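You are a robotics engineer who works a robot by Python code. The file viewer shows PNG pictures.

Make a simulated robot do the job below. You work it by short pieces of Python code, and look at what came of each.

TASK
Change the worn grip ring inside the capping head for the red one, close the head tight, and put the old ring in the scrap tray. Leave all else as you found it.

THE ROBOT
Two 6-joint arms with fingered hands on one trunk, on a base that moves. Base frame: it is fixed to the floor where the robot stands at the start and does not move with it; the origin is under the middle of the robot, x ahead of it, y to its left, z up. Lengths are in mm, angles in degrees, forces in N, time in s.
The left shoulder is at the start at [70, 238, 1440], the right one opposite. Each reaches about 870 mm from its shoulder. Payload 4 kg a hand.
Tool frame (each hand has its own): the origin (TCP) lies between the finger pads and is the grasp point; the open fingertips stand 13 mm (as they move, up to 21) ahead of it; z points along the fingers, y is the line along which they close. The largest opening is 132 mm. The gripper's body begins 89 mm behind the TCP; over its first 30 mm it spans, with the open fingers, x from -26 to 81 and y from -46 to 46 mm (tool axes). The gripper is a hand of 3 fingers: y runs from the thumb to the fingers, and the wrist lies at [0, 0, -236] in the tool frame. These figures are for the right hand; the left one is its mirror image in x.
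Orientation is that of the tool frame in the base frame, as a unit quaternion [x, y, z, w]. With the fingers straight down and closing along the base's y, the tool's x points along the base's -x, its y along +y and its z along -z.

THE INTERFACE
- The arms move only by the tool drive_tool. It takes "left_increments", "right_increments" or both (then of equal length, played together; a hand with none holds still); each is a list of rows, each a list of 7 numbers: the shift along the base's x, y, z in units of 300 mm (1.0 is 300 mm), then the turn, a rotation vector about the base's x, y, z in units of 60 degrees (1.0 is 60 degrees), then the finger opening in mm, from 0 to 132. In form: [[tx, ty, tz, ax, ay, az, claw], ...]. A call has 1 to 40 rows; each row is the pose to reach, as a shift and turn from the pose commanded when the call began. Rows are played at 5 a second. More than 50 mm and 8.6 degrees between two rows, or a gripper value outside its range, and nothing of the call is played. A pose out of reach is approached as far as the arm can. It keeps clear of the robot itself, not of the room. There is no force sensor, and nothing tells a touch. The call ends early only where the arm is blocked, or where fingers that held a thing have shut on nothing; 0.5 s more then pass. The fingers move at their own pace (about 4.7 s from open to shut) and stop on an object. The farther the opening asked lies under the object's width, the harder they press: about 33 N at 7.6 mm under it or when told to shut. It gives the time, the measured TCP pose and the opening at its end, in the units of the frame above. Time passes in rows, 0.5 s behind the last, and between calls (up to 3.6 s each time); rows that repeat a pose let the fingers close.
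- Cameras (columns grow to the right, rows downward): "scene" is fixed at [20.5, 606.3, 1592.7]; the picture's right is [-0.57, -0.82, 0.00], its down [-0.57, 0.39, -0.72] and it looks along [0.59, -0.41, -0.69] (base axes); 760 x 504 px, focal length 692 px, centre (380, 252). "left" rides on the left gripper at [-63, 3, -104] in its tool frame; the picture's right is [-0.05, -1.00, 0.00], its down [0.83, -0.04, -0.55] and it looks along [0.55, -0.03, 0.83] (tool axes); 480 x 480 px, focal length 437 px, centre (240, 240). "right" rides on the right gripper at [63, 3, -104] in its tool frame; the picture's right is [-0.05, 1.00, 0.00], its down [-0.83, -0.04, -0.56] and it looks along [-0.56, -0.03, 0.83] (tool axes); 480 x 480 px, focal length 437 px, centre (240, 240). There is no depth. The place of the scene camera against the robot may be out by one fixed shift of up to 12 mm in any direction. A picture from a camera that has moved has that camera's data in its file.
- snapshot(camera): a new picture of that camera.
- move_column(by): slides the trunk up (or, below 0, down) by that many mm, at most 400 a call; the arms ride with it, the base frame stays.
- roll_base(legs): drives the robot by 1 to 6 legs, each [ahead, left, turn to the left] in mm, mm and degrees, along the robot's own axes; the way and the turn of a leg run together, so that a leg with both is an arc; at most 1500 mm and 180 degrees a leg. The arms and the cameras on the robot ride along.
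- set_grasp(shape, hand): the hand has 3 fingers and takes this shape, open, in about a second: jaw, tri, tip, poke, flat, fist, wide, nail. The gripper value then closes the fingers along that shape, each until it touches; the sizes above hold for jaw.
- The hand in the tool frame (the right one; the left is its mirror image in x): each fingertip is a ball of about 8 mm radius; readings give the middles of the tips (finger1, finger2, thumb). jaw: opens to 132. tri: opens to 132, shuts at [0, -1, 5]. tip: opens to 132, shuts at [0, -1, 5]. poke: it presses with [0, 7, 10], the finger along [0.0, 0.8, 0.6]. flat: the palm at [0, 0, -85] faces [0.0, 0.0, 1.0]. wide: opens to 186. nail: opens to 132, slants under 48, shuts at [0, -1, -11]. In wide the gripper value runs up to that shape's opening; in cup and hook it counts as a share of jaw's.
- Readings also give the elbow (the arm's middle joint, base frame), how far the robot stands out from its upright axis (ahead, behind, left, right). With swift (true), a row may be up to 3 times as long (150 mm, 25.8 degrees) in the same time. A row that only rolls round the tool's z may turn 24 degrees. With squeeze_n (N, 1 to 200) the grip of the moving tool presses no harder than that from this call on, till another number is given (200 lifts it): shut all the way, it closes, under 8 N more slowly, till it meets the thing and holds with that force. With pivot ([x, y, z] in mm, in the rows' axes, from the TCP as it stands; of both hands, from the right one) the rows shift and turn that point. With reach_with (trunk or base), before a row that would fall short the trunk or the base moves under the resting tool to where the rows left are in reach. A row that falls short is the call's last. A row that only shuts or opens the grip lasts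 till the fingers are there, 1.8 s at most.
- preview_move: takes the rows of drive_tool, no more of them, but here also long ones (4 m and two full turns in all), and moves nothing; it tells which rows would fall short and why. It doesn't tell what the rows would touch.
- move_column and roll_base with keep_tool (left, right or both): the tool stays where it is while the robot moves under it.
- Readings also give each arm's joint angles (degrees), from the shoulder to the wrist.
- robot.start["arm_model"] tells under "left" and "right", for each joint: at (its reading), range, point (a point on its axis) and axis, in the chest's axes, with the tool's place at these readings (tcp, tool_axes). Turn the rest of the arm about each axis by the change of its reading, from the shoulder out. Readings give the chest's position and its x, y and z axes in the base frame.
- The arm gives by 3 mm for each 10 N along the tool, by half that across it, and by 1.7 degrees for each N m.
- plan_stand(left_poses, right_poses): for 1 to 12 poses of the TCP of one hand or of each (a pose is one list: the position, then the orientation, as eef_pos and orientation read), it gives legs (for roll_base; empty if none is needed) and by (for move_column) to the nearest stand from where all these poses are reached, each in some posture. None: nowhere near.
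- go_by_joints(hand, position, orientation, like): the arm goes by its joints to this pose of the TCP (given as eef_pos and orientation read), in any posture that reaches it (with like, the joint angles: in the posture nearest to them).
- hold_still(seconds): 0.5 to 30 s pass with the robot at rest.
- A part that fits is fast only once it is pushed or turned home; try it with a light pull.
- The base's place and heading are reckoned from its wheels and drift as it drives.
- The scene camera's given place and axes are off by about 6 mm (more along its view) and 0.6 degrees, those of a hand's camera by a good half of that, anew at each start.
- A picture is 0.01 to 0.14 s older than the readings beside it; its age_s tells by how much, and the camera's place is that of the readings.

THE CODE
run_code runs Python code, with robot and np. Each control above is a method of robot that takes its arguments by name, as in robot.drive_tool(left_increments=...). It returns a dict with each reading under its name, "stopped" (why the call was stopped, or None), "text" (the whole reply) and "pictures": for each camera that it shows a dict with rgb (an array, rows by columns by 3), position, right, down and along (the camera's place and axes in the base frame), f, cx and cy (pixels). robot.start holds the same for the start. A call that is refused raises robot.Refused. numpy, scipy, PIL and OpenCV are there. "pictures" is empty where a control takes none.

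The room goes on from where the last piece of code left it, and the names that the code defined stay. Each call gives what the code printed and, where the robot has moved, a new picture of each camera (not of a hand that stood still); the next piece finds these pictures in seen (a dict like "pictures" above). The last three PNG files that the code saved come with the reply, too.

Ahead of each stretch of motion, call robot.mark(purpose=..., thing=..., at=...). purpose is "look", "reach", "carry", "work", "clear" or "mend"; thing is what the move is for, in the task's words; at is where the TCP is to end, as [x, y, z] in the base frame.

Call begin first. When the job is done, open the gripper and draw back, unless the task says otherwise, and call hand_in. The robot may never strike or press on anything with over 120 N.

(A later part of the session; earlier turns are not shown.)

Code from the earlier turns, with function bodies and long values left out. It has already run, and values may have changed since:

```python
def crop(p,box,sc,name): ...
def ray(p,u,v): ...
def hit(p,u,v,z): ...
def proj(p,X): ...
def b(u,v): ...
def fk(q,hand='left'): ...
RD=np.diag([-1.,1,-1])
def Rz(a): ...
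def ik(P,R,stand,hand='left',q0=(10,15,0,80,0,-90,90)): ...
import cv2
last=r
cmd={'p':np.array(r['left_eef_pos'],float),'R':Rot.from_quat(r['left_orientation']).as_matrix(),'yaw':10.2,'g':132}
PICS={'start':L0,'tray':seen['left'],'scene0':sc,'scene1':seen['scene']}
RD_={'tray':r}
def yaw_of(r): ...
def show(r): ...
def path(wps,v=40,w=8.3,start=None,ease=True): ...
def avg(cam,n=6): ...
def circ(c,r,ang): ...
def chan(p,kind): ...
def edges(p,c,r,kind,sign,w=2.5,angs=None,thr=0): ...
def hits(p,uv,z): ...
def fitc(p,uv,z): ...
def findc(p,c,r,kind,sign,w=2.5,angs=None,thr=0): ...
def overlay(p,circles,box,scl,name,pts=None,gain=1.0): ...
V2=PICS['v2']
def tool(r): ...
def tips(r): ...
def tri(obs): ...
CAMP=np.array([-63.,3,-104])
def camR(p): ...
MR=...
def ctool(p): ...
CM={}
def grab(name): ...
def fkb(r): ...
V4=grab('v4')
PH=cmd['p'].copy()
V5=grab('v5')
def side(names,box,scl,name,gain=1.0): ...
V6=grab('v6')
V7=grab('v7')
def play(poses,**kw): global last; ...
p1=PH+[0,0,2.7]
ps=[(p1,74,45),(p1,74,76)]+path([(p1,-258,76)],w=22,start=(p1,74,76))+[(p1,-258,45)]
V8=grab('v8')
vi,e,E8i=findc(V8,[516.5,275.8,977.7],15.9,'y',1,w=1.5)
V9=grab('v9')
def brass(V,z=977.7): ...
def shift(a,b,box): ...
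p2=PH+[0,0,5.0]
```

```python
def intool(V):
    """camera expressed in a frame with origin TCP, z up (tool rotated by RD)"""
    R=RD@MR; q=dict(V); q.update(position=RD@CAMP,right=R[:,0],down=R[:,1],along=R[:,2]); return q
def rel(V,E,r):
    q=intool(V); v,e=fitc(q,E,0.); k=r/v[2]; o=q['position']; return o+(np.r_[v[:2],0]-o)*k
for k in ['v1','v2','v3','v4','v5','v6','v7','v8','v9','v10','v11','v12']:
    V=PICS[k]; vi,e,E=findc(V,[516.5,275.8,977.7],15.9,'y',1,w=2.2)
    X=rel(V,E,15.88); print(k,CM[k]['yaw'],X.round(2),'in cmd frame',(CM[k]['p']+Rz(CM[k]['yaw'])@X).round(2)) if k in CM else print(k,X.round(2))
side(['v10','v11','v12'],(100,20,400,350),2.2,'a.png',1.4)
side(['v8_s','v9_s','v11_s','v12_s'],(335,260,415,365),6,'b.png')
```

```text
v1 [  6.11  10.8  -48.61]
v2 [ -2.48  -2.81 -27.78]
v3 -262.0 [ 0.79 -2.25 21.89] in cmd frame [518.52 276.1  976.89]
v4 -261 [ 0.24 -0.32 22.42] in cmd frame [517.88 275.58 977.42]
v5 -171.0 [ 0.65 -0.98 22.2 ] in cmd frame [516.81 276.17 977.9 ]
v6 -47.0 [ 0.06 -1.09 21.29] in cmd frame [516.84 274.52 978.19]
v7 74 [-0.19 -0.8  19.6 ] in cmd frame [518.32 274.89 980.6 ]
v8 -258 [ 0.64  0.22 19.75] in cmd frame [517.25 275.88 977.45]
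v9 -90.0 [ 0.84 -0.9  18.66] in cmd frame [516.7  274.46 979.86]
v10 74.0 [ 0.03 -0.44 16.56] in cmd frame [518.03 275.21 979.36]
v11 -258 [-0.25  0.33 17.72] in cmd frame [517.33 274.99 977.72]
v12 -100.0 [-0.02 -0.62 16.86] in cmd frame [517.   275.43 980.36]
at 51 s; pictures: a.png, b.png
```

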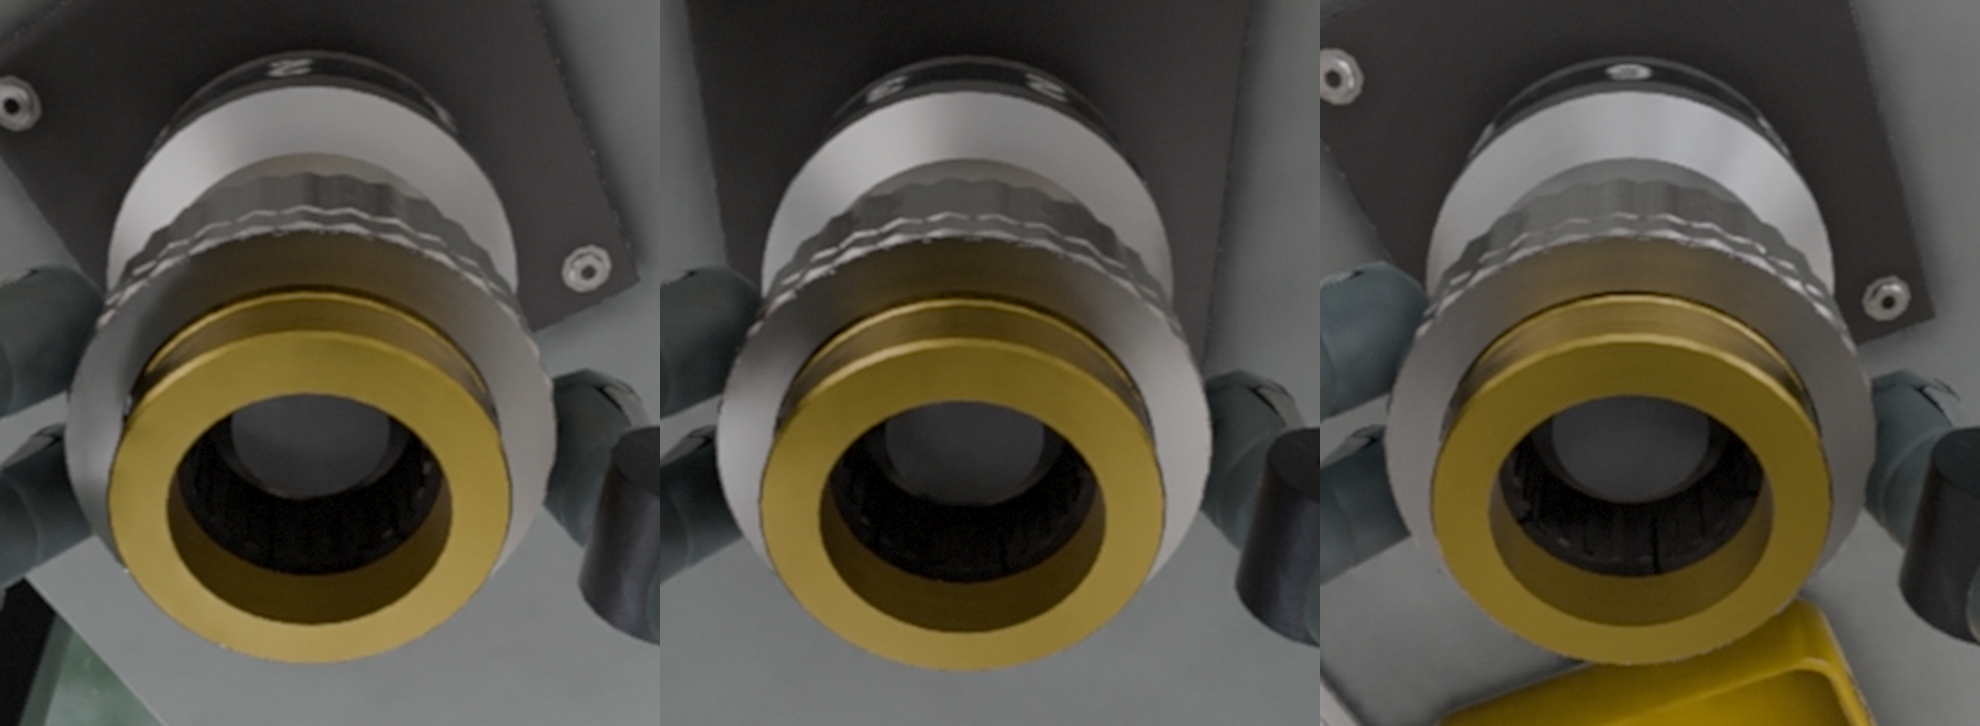

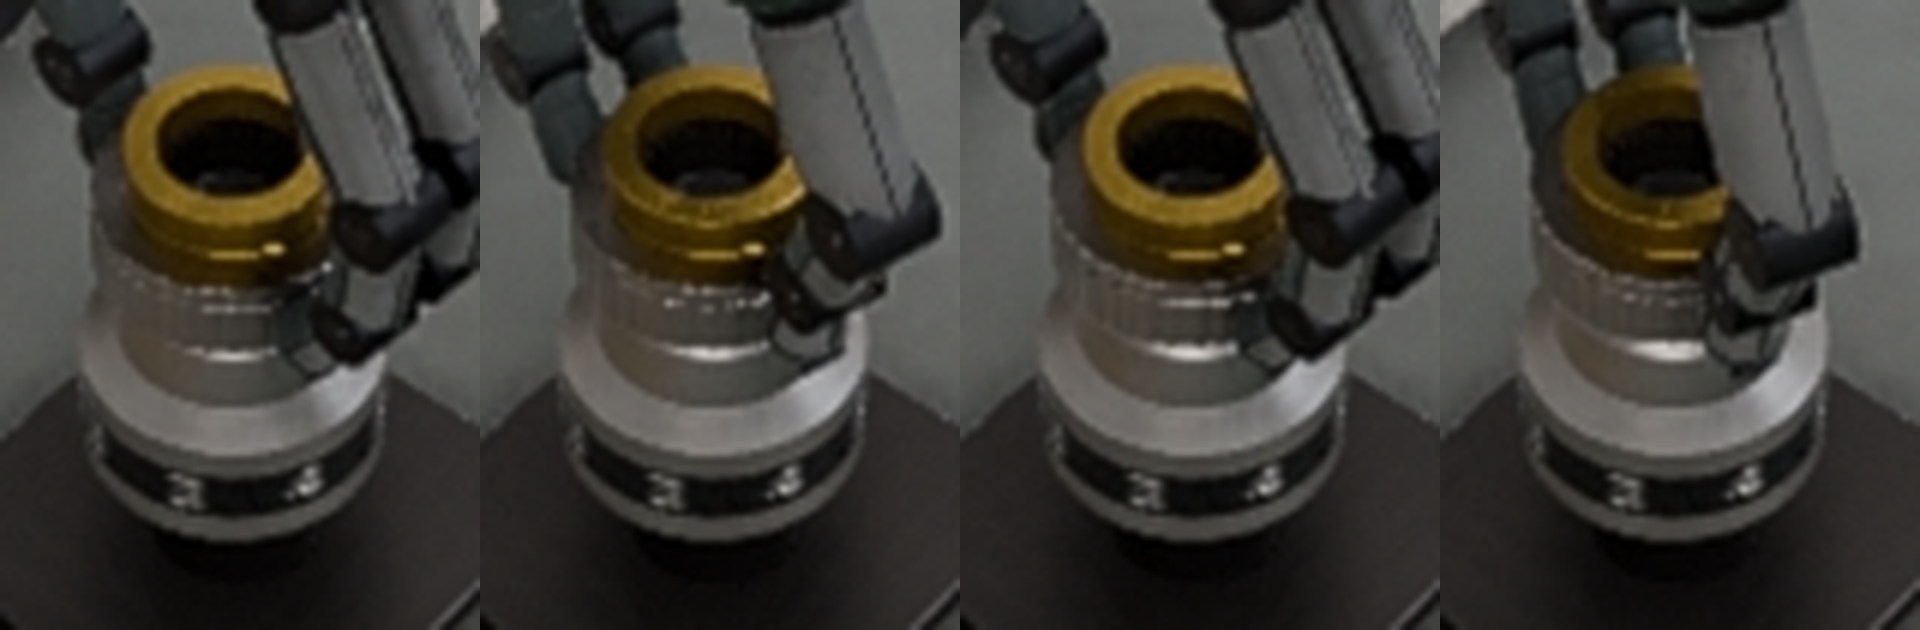

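```python
def brel(k):
    V=PICS[k]; vi,e,E=findc(V,[516.5,275.8,977.7],15.9,'y',1,w=2.5)
    X=rel(V,E,15.88); W=CM[k]['p']+Rz(CM[k]['yaw'])@(X-[0.2,-0.7,0]); print(k,'brass rel',X.round(2),'in cmd frame',W.round(2),round(e,3)); return W
r=play(path([(p2+[0,0,2.0+2.6],74,45)]))
grab('v13'); brel('v13')
side(['v11','v12','v13'],(100,20,400,350),2.2,'a.png',1.4)
```

```text
t 55.4 stop None pos [516.6 272.8 963. ] cmd [517.6 275.3 964.6] yaw 73.7 (74.0) z [-0.0012  0.0016] w 51.0 tips [[-11.3, 33.0, 5.0], [11.9, 34.3, 5.2], [-0.6, -33.5, 4.3]] q [-11.1, 26.0, 0.0, 117.5, 26.0, -103.7, 165.6] chest 1439.7
v13 camTCP [516.55 275.52 962.82] d [-1.05  0.22 -1.78] z [-0.0009  0.0014] dyaw -0.26
v13 brass rel [-0.39 -0.26 15.02] in cmd frame [517.01 274.86 979.62] 0.035
at 55 s; pictures: scene, left, a.png
```

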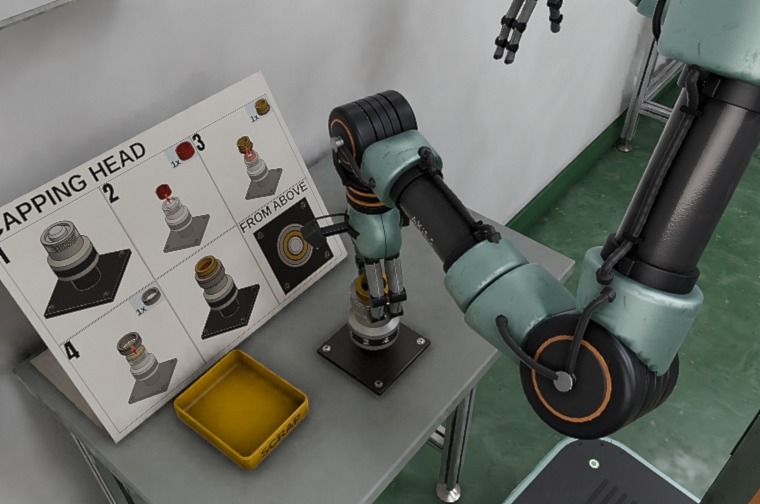

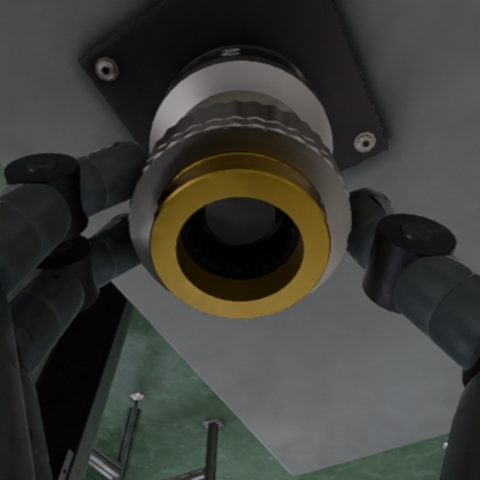

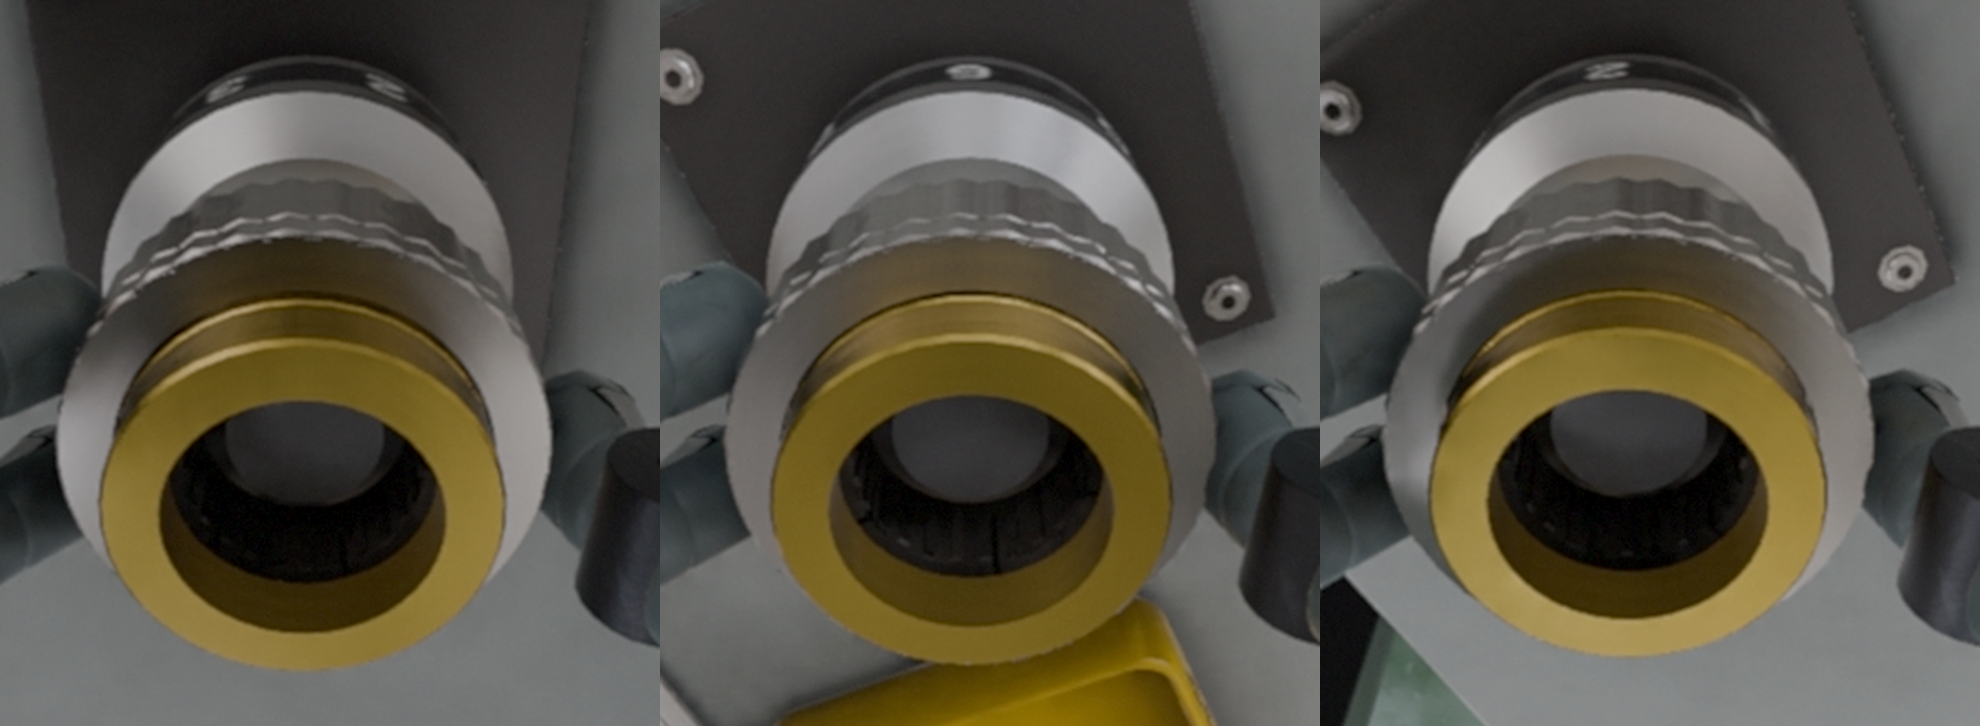

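```python
p3=PH+[0,0,7.0]
r=play([(p3,74,45),(p3,74,76)]+path([(p3,-258,76)],w=22,start=(p3,74,76))+[(p3,-258,45)])
grab('v14'); brel('v14')
r=play(path([(p3+[0,0,0.9+3.0],-130,45)]))
grab('v15'); W=brel('v15')
side(['v14','v15'],(100,20,400,350),3,'a.png',1.4)
```

```text
t 61.7 stop None pos [517.1 272.8 963.3] cmd [517.6 275.3 962. ] yaw -258.1 (-258.0) z [-0.0031  0.0025] w 51.0 tips [[-11.3, 33.0, 5.0], [11.5, 33.0, 4.5], [-0.5, -33.5, 2.9]] q [-10.9, 25.8, 0.0, 117.4, 25.9, -103.8, -166.4] chest 1439.7
v14 camTCP [519.07 276.06 962.51] d [1.47 0.76 0.51] z [-0.0005  0.0029] dyaw -0.11
v14 brass rel [ 0.49 -0.02 15.  ] in cmd frame [516.88 275.44 977.  ] 0.03
t 65.5 stop None pos [515.8 274.9 965.9] cmd [517.6 275.3 965.9] yaw -129.9 (-130.0) z [-0.0036 -0.0017] w 51.0 tips [[-11.3, 33.0, 5.0], [11.5, 33.0, 4.5], [0.2, -34.0, 2.7]] q [-10.8, 26.8, 0.0, 117.7, 27.2, -104.1, -37.6] chest 1440.5
v15 camTCP [517.88 275.7  967.06] d [0.28 0.4  1.16] z [-0.0035 -0.0041] dyaw 0.05
v15 brass rel [ 1.21 -0.99 11.53] in cmd frame [516.73 274.71 977.43] 0.056
at 65 s; pictures: scene, left, a.png
```

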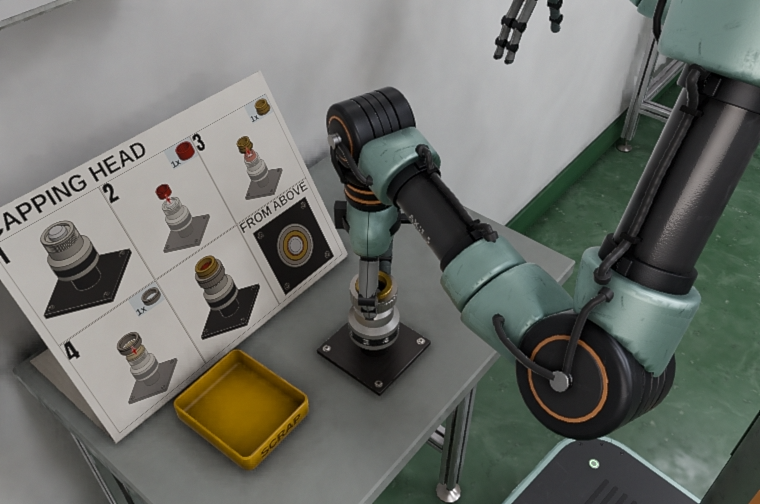

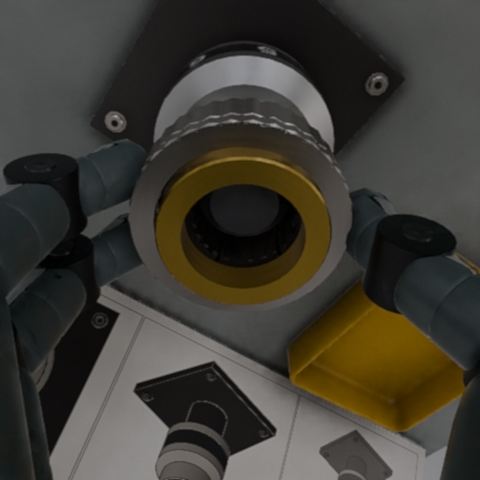

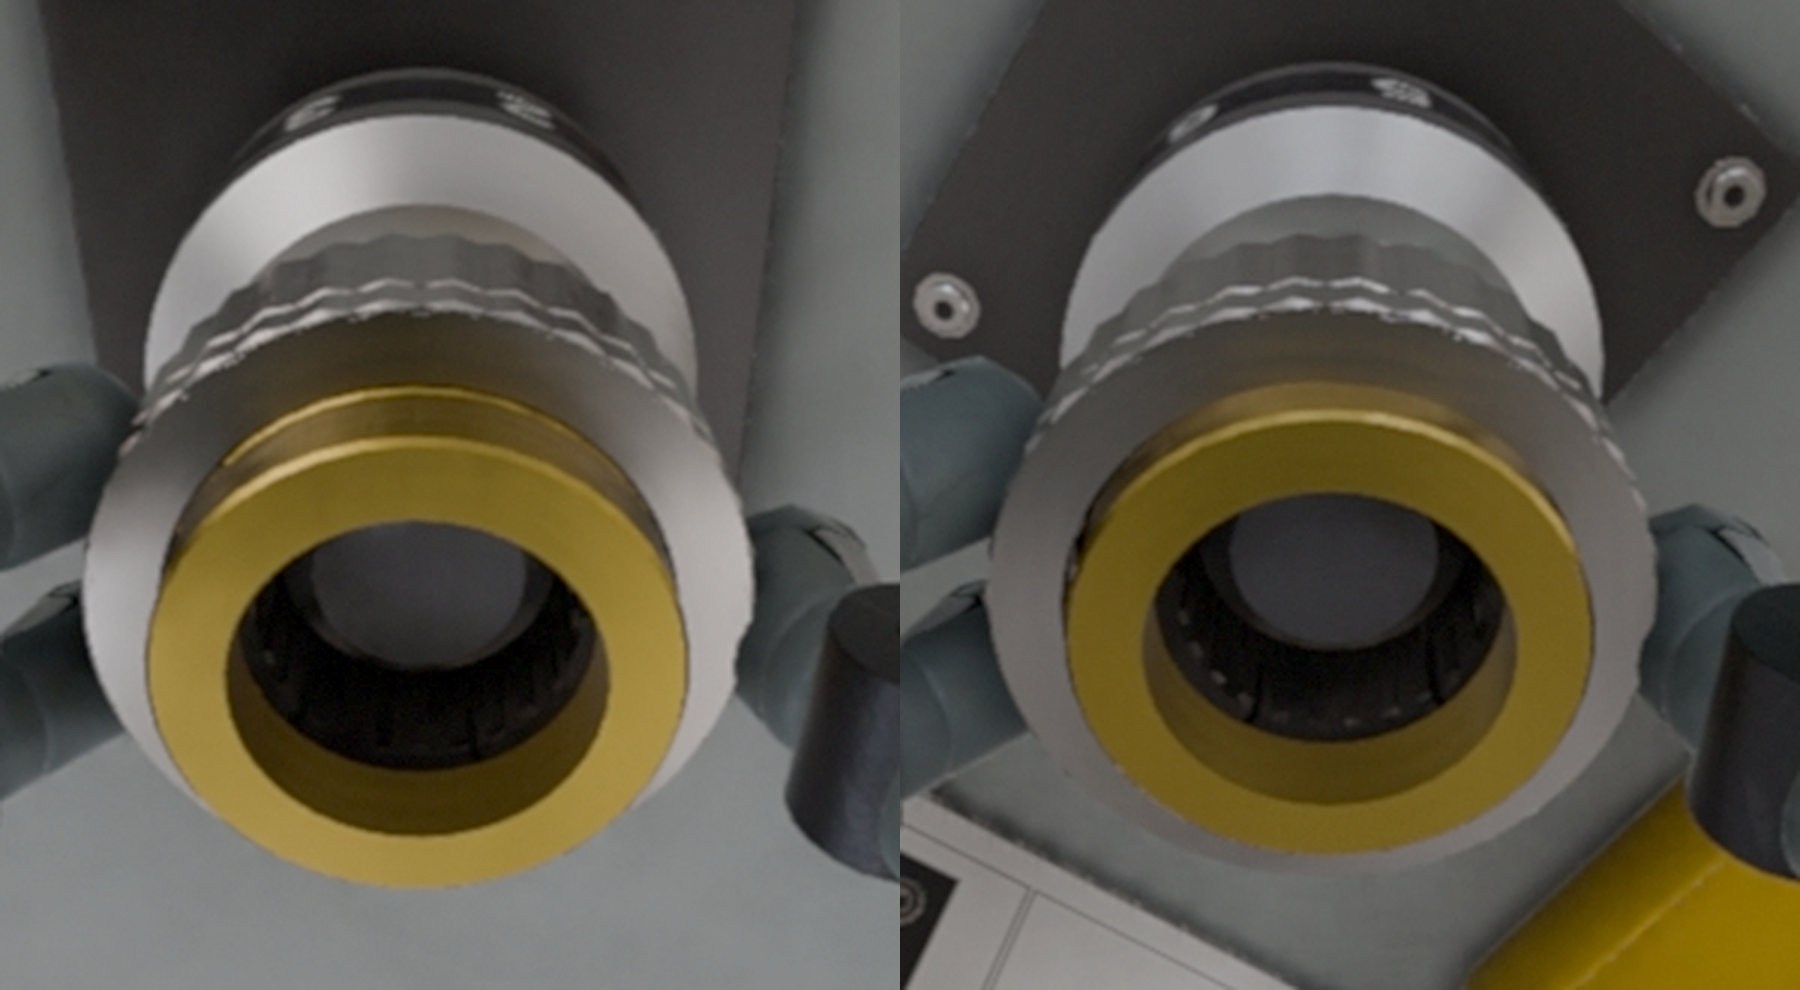

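```python
robot.mark(purpose='carry',thing='nut of the capping head',at=[535,50,862])
c=np.array([517.3,275.1,0])
r=play(path([(c+[0,0,1006],-130,45)],v=8))
grab('v16'); W=brel('v16')
side(['v15','v16'],(100,20,400,350),3,'a.png',1.4)
side(['v2_s','v16_s'],(325,230,425,365),8,'b.png')
```

```text
t 67.1 stop None pos [ 515.5  274.5 1006.7] cmd [ 517.3  275.1 1006. ] yaw -130.2 (-130.0) z [-0.0019 -0.0053] w 51.2 tips [[-11.3, 33.0, 5.0], [11.5, 33.0, 4.5], [0.2, -34.0, 2.7]] q [-9.2, 31.3, 0.0, 122.9, 33.0, -108.8, -32.9] chest 1440.7
v16 camTCP [ 518.63  275.7  1006.18] d [1.33 0.6  0.18] z [ 0.0026 -0.0044] dyaw -0.19
v16 brass rel [  1.86  -0.99 -27.18] in cmd frame [516.01 274.01 978.82] 0.12
at 67 s; pictures: scene, left, a.png, b.png
```

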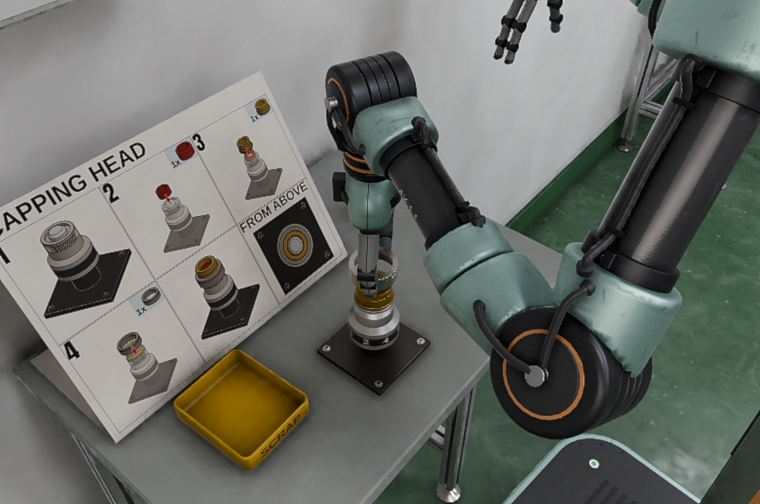

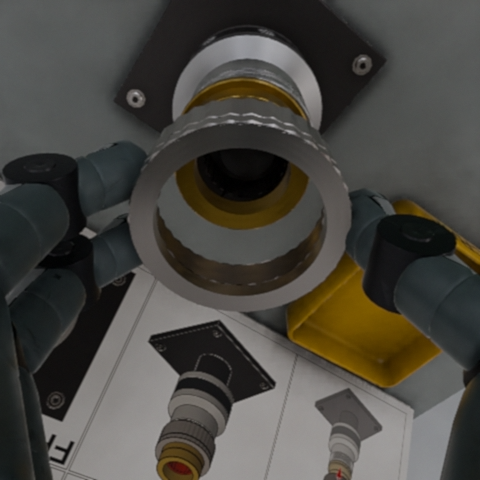

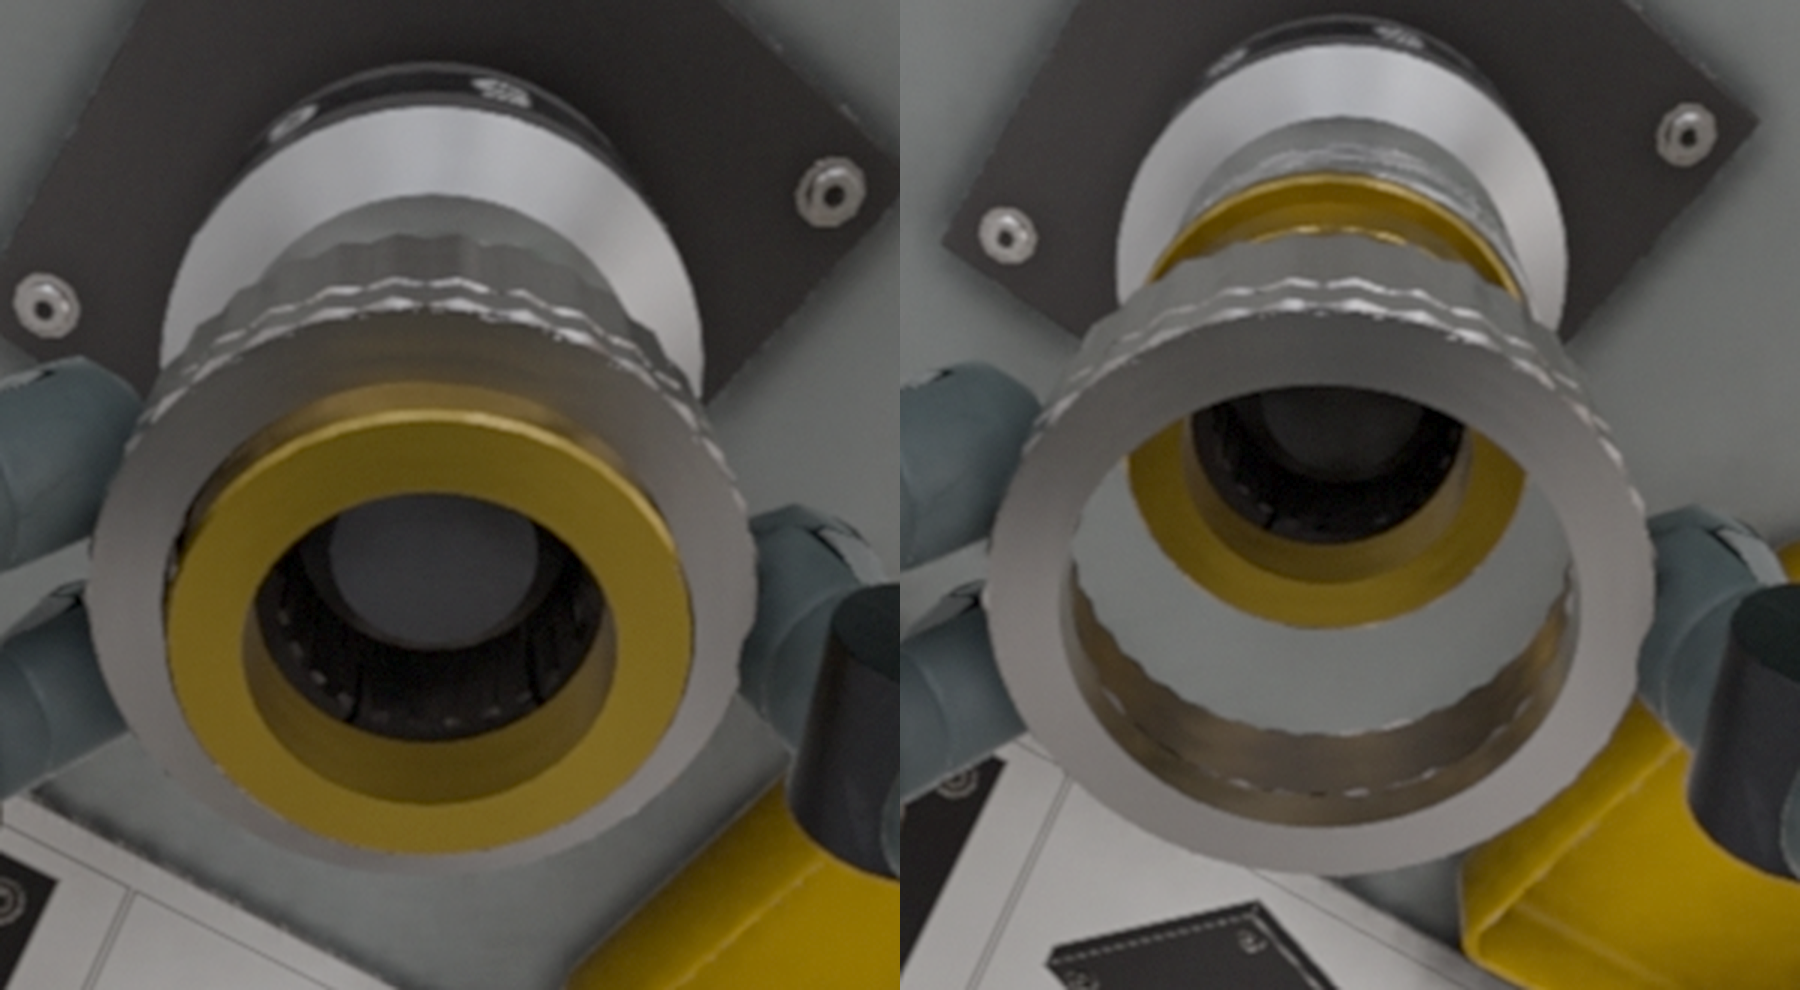

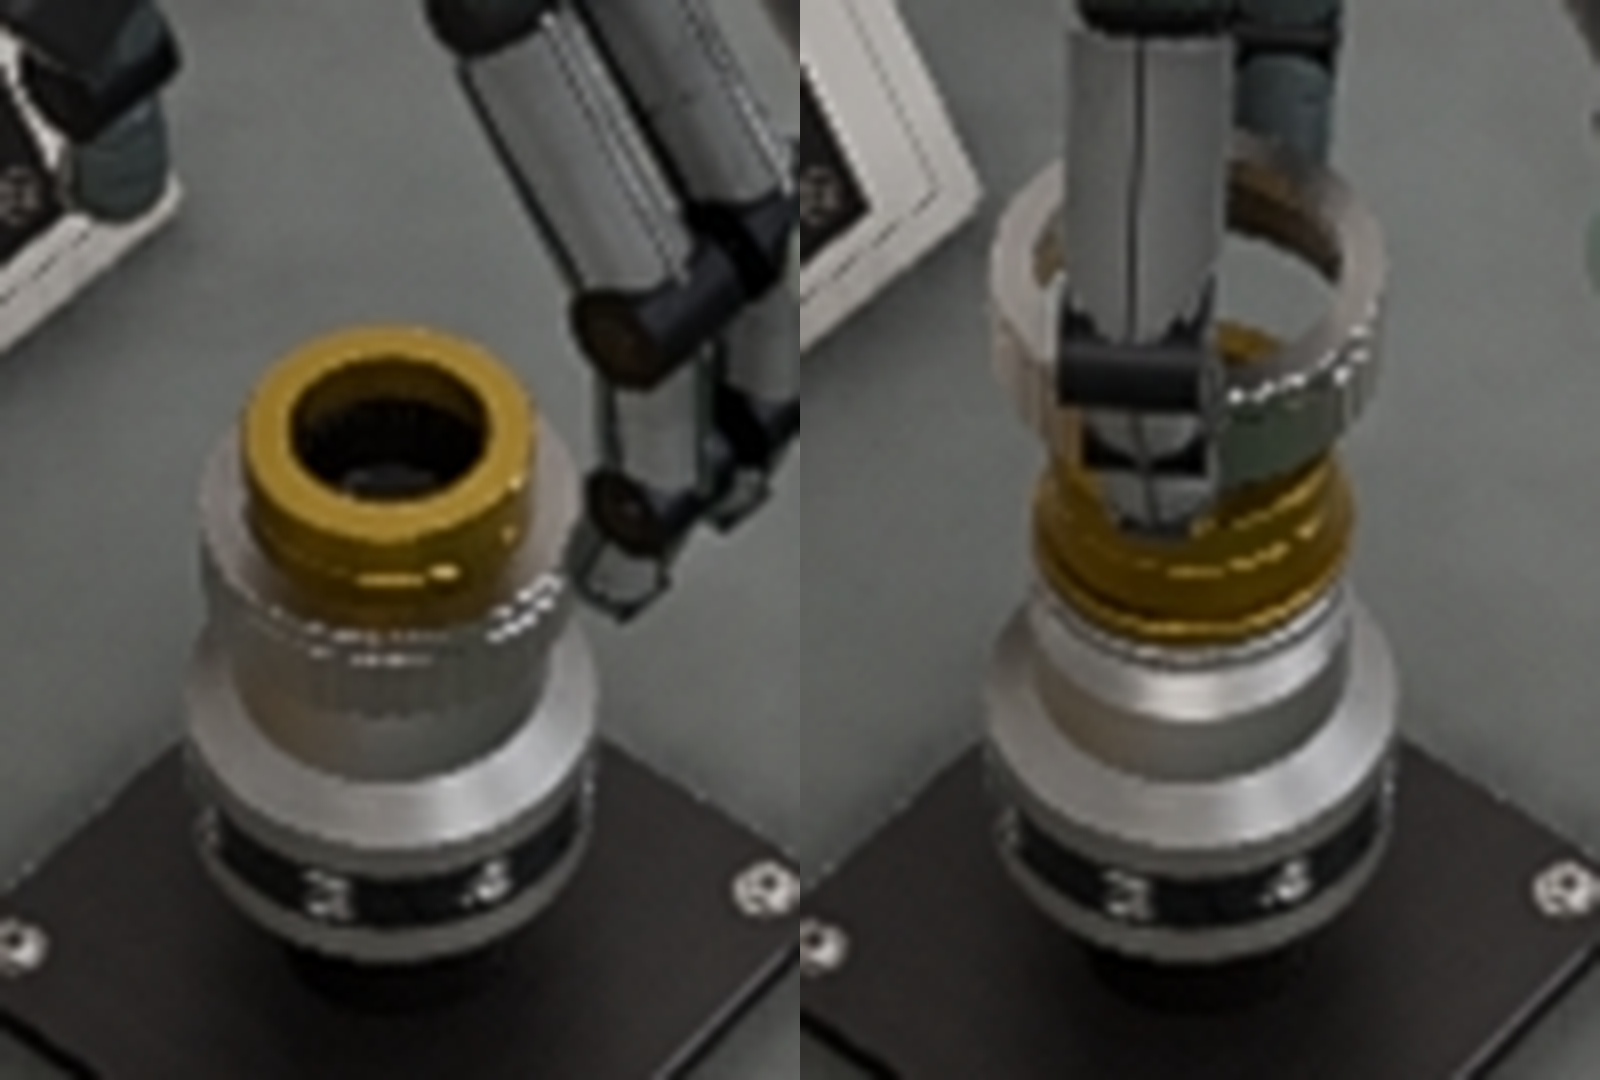

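```python
OFF=np.array([0.2,-0.7,0])
def cc(k):
    V=PICS[k]; c=CM[k]; R=Rz(c['yaw'])@RD@MR; q=dict(V); q.update(position=c['p']+Rz(c['yaw'])@(RD@CAMP-OFF),right=R[:,0],down=R[:,1],along=R[:,2]); return q
def ct(k):
    q=intool(PICS[k]); q['position']=q['position']-OFF; return q
# screws
def screw(k,u,v):
    I=cv2.GaussianBlur(chan(PICS[k],'g'),(0,0),1.0); u=int(u);v=int(v); P=I[v-3:v+4,u-3:u+4]; j,i=np.unravel_index(P.argmin(),P.shape); u+=i-3;v+=j-3
    du=(I[v,u-1]-I[v,u+1])/2/(I[v,u-1]-2*I[v,u]+I[v,u+1]); dv=(I[v-1,u]-I[v+1,u])/2/(I[v-1,u]-2*I[v,u]+I[v+1,u]); return u+du+.5,v+dv+.5
obs=[('v3',129,12),('v4',126,10),('v5',126,9),('v6',382,74),('v7',104,71),('v7',369,145),('v10',105,67),('v10',367,143),('v12',106,55),('v12',358,157),('v15',115,123),('v15',378,85),('v16',135,99),('v16',363,66)]
G={}
for k,u,v in obs:
    uv=screw(k,u,v); X=hit(cc(k),*uv,850); G.setdefault((X[0]>517,X[1]>275),[]).append((cc(k),*uv))
for g in G.values():
    if len(g)>1: print(tri(g))
print('FR corner',tri([(cc('v3'),134,475),(cc('v8'),105,469),(cc('v10'),288,475),(V2,102,419)]))
for z in (840,845,850):
    print(z,'FR',[hit(cc(k),u,v,z)[:2].round(1) for k,u,v in [('v8',105,469),('v10',288,475)]],hit(V2,102,419,z)[:2].round(1))
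    n=np.array([0.961,0.276,0])
    print('   near edge',[round(float(hit(p,u,v,z)@n),1) for p,u,v in [(cc('v6'),479,180),(cc('v6'),200,470),(cc('v8'),105,469),(cc('v8'),64,350),(cc('v10'),120,292),(V2,1,2),(PICS['tray'],60,294),(PICS['tray'],470,279)]])
Tn=ct('v16')
v,e,En=findc(Tn,[0,0,5.5],23.2,'g',1,w=1.5,angs=np.r_[-40:40:4]); print(v,e)
overlay(Tn,[([0.3,0,5.5],23.2),([0.3,0,5.5],29.5),([0.3,0,-13.5],29.5),([0.3,0,-13.5],25.5)],(100,60,400,350),4,'a.png',gain=1.4)
crop(PICS['v16_s'],(300,320,450,410),9,'b.png')
```

```text
(array([461.5, 306.6, 860.1]), [1.5, 1.0, 1.1, 0.6, 1.1, 0.8, 2.8])
(array([486.2, 219.3, 859.1]), [0.2, 0.2])
(array([573.1, 244.8, 861.1]), [1.9, 1.5, 1.1, 1.2, 3.2])
FR corner (array([484.7, -60.1, 855.1]), [1.5, 0.4, 0.7, 0.8])
840 FR [array([483.6, -89.8]), array([480.7, -89.6])] [483.2 -84. ]
   near edge [436.4, 434.6, 439.9, 440.5, 438.2, 440.2, 438.6, 436.9]
845 FR [array([483.9, -80.2]), array([481.8, -80.2])] [483.4 -76.2]
   near edge [440.3, 438.4, 443.0, 443.5, 441.8, 442.6, 442.8, 441.1]
850 FR [array([484.3, -70.6]), array([482.9, -70.8])] [483.7 -68.3]
   near edge [444.1, 442.3, 446.0, 446.5, 445.5, 445.0, 447.0, 445.3]
[ 0.1155797   0.58538372 23.18835176] 0.015664575975311124
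at 67 s; pictures: a.png, b.png
```

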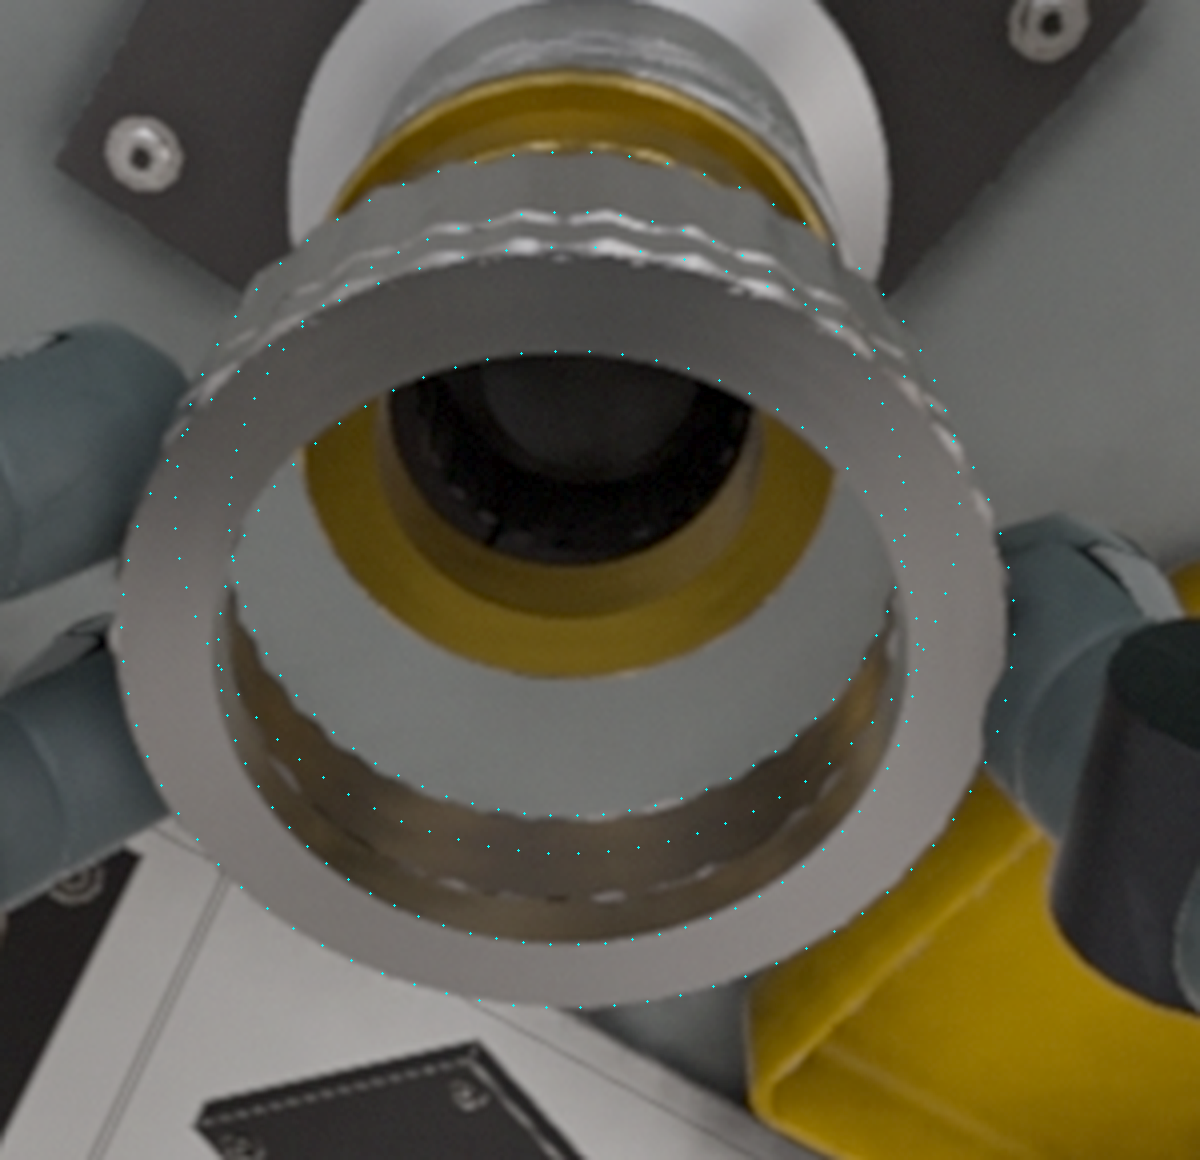

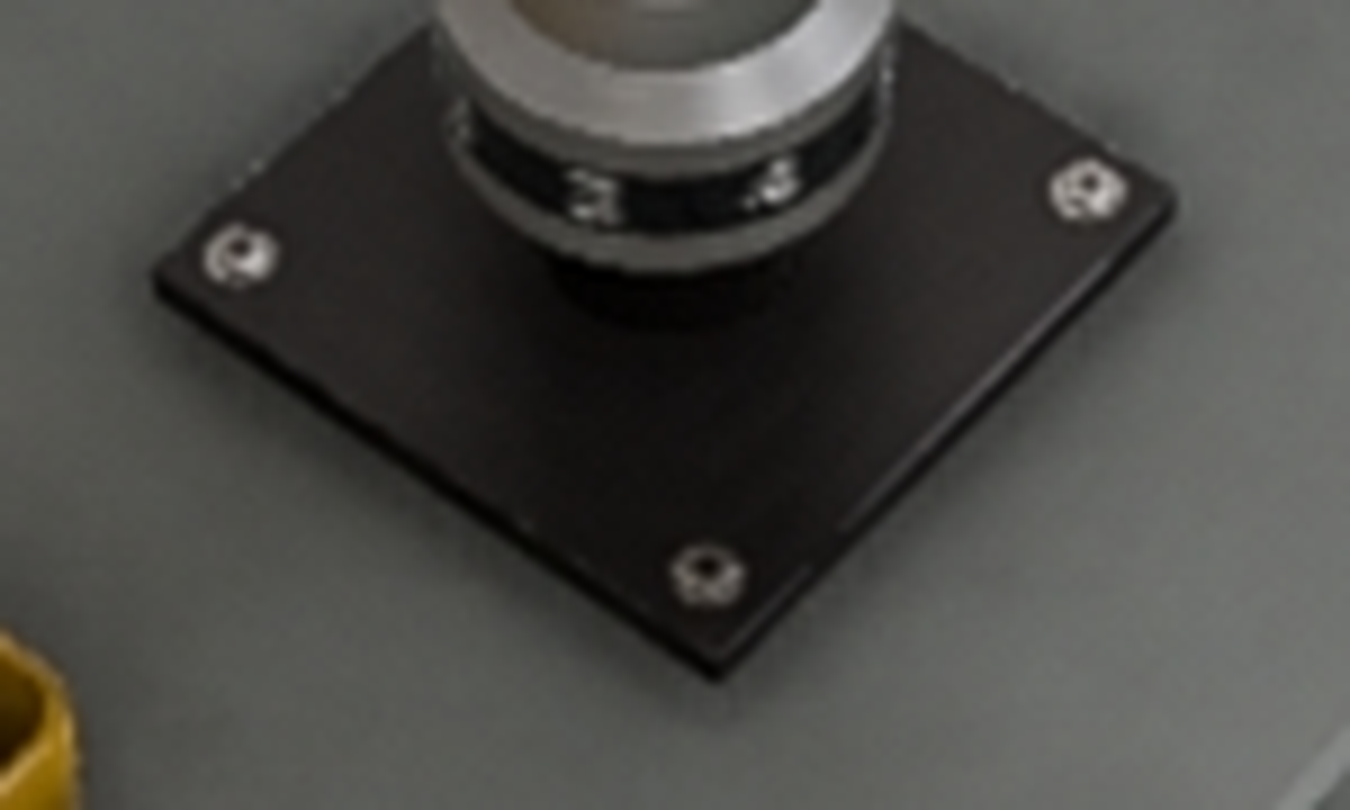

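```python
N=np.array([535.,50,0])
ps=path([((521,215,1004),-133,45),(N+[0,8,915],-140,45),(N+[0,0,880],-140,45)],v=35)
ps+=[(N+[0,0,z],-140,45) for z in (872,867,864)]
r=play(ps)
grab('n1')
side(['v16','n1'],(60,60,420,350),2.6,'a.png',1.4)
```

```text
t 68.2 stop None pos [ 516.6  226.7 1003.9] cmd [535.  50. 864.] yaw -132.6 (-140.0) z [ 0.0061 -0.0039] w 51.2 tips [[-11.3, 33.0, 5.0], [11.5, 33.0, 4.5], [0.2, -34.0, 2.7]] q [-9.0, 15.9, 0.0, 126.0, 17.5, -115.2, -42.4] chest 1439.8
n1 camTCP [ 519.47  228.74 1004.  ] d [-15.53 178.74 140.  ] z [ 0.005  -0.0023] dyaw 7.5
at 68 s; pictures: scene, left, a.png
```

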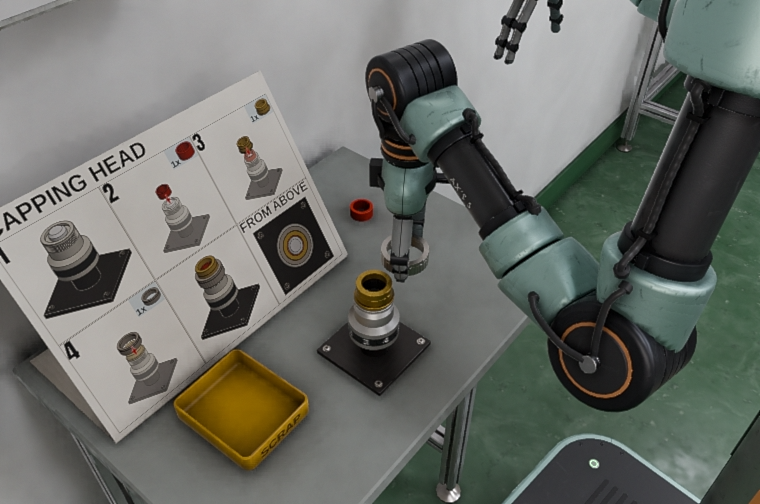

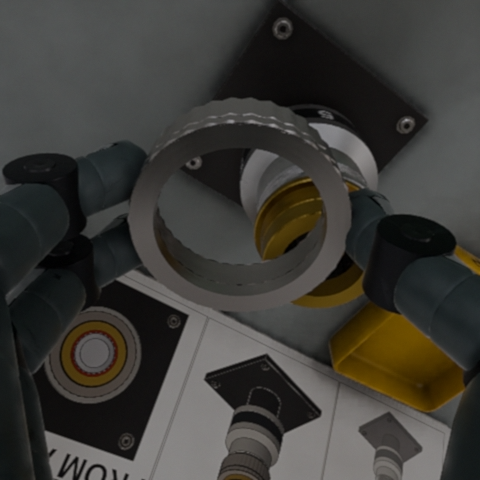

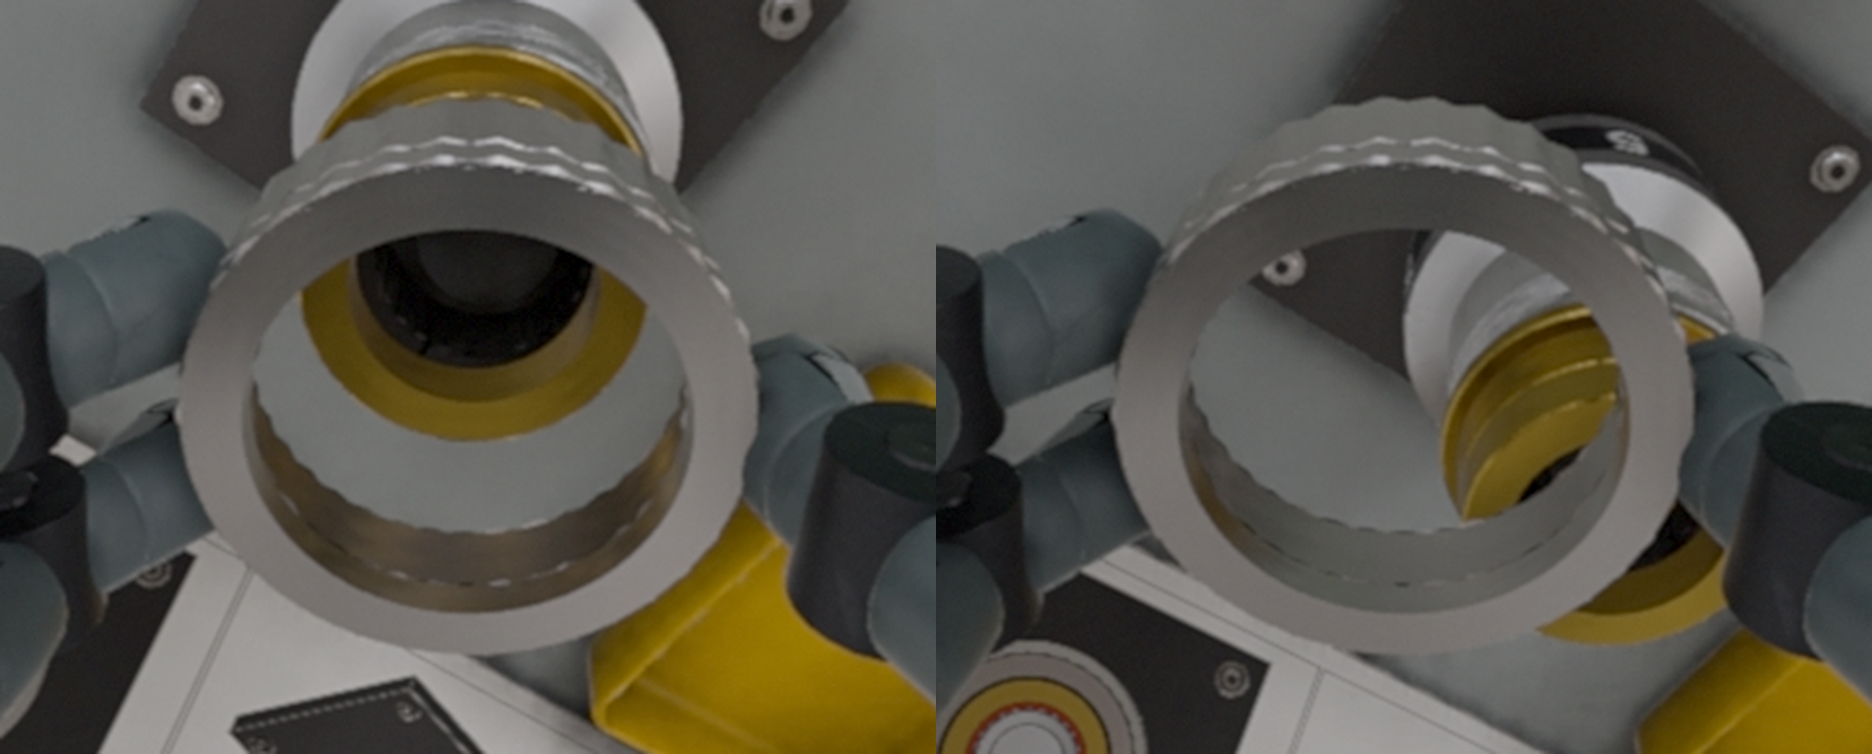

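```python
print(last['text'])
print([(p.round(1).tolist(),round(y,1)) for p,y,g in ps[:4]])
ST=(226,-109.5,10.2,1439)
for z in (1005,995,985,970,950,900,865):
    print(z,[(x,y,int(round(ik([x,y,z],RD,ST)[0][5]))) for x,y in [(517,275),(520,228),(530,200),(560,220),(580,200),(600,180),(560,150),(600,150),(540,60),(580,80)]])
print(robot.preview_move(left_increments=[[0,0,0,0,0,0,45]]))
```

```text
clock: 68.2
left_eef_pos: [516.6, 226.7, 1003.9]
left_orientation: [0.916, 0.402, 0.002, 0.003]
left_gripper_width: 51.2
left_shape: jaw
left_fingertips: [[-11.3, 33.0, 5.0], [11.5, 33.0, 4.5], [0.2, -34.0, 2.7]]
left_joint angles: [-9.0, 15.9, 0.0, 126.0, 17.5, -115.2, -42.4]
left_elbow: [215.7, 217.3, 1131.6]
left hand out of reach, approached as far as the arm can: row 3 (row 3: joint 5 at its end (1 is at the shoulder); short by 31.0 mm and 2.0 degrees)
right_eef_pos: [800.9, -248.5, 1031.6]
right_orientation: [-0.087, 0.996, -0.001, -0.001]
right_gripper_width: 131.9
right_shape: jaw
right_fingertips: [[12.4, 74.4, 5.4], [-12.4, 73.6, 5.6], [0.2, -74.5, 4.2]]
right_joint angles: [27.0, 0.0, 0.0, 87.0, -0.1, -113.9, -90.0]
right_elbow: [506.1, -302.7, 1169.2]
left joints allow a turn about the tool's z of: [130.0, -210.0]
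trunk travel left (down, up): [-886.0, 54.0]
robot x, y, heading: [228.0, -109.4, 10.4]
stands out: [583.0, 259.0, 388.0, 322.0]
chest position: [225.8, -109.7, 1439.8]
chest axes: [[0.9844, 0.1758, -0.0021], [-0.1758, 0.9844, -0.0011], [0.0019, 0.0014, 1.0]]
[([518.2, 259.4, 1005.8], np.float64(-130.8)), ([520.1, 227.9, 1004.7], np.float64(-132.4)), ([522.4, 196.7, 1001.7], np.float64(-133.9)), ([525.2, 166.3, 993.7], np.float64(-135.4))]
1005 [(517, 275, -109), (520, 228, -116), (530, 200, -118), (560, 220, -117), (580, 200, -118), (600, 180, -117), (560, 150, -117), (600, 150, -116), (540, 60, -98), (580, 80, -107)]
995 [(517, 275, -108), (520, 228, -114), (530, 200, -116), (560, 220, -116), (580, 200, -116), (600, 180, -115), (560, 150, -115), (600, 150, -114), (540, 60, -98), (580, 80, -106)]
985 [(517, 275, -106), (520, 228, -112), (530, 200, -114), (560, 220, -114), (580, 200, -114), (600, 180, -114), (560, 150, -113), (600, 150, -113), (540, 60, -97), (580, 80, -105)]
970 [(517, 275, -104), (520, 228, -110), (530, 200, -111), (560, 220, -111), (580, 200, -111), (600, 180, -111), (560, 150, -110), (600, 150, -110), (540, 60, -96), (580, 80, -103)]
950 [(517, 275, -102), (520, 228, -106), (530, 200, -107), (560, 220, -107), (580, 200, -108), (600, 180, -107), (560, 150, -107), (600, 150, -106), (540, 60, -95), (580, 80, -101)]
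900 [(517, 275, -94), (520, 228, -97), (530, 200, -98), (560, 220, -98), (580, 200, -99), (600, 180, -98), (560, 150, -98), (600, 150, -98), (540, 60, -90), (580, 80, -94)]
865 [(517, 275, -89), (520, 228, -91), (530, 200, -92), (560, 220, -92), (580, 200, -92), (600, 180, -92), (560, 150, -92), (600, 150, -92), (540, 60, -85), (580, 80, -88)]
{'stopped': None, 'text': 'every row is in reach\nleft fingertips at the last pose, as now bent (base frame): [[536.0, 194.0, 997.0], [552.0, 213.0, 997.0], [494.0, 249.0, 999.0]]', 'every row is in reach': '', 'left fingertips at the last pose, as now bent (base frame)': [[536.0, 194.0, 997.0], [552.0, 213.0, 997.0], [494.0, 249.0, 999.0]], 'pictures': {}}
at 68 s; pictures: scene
```

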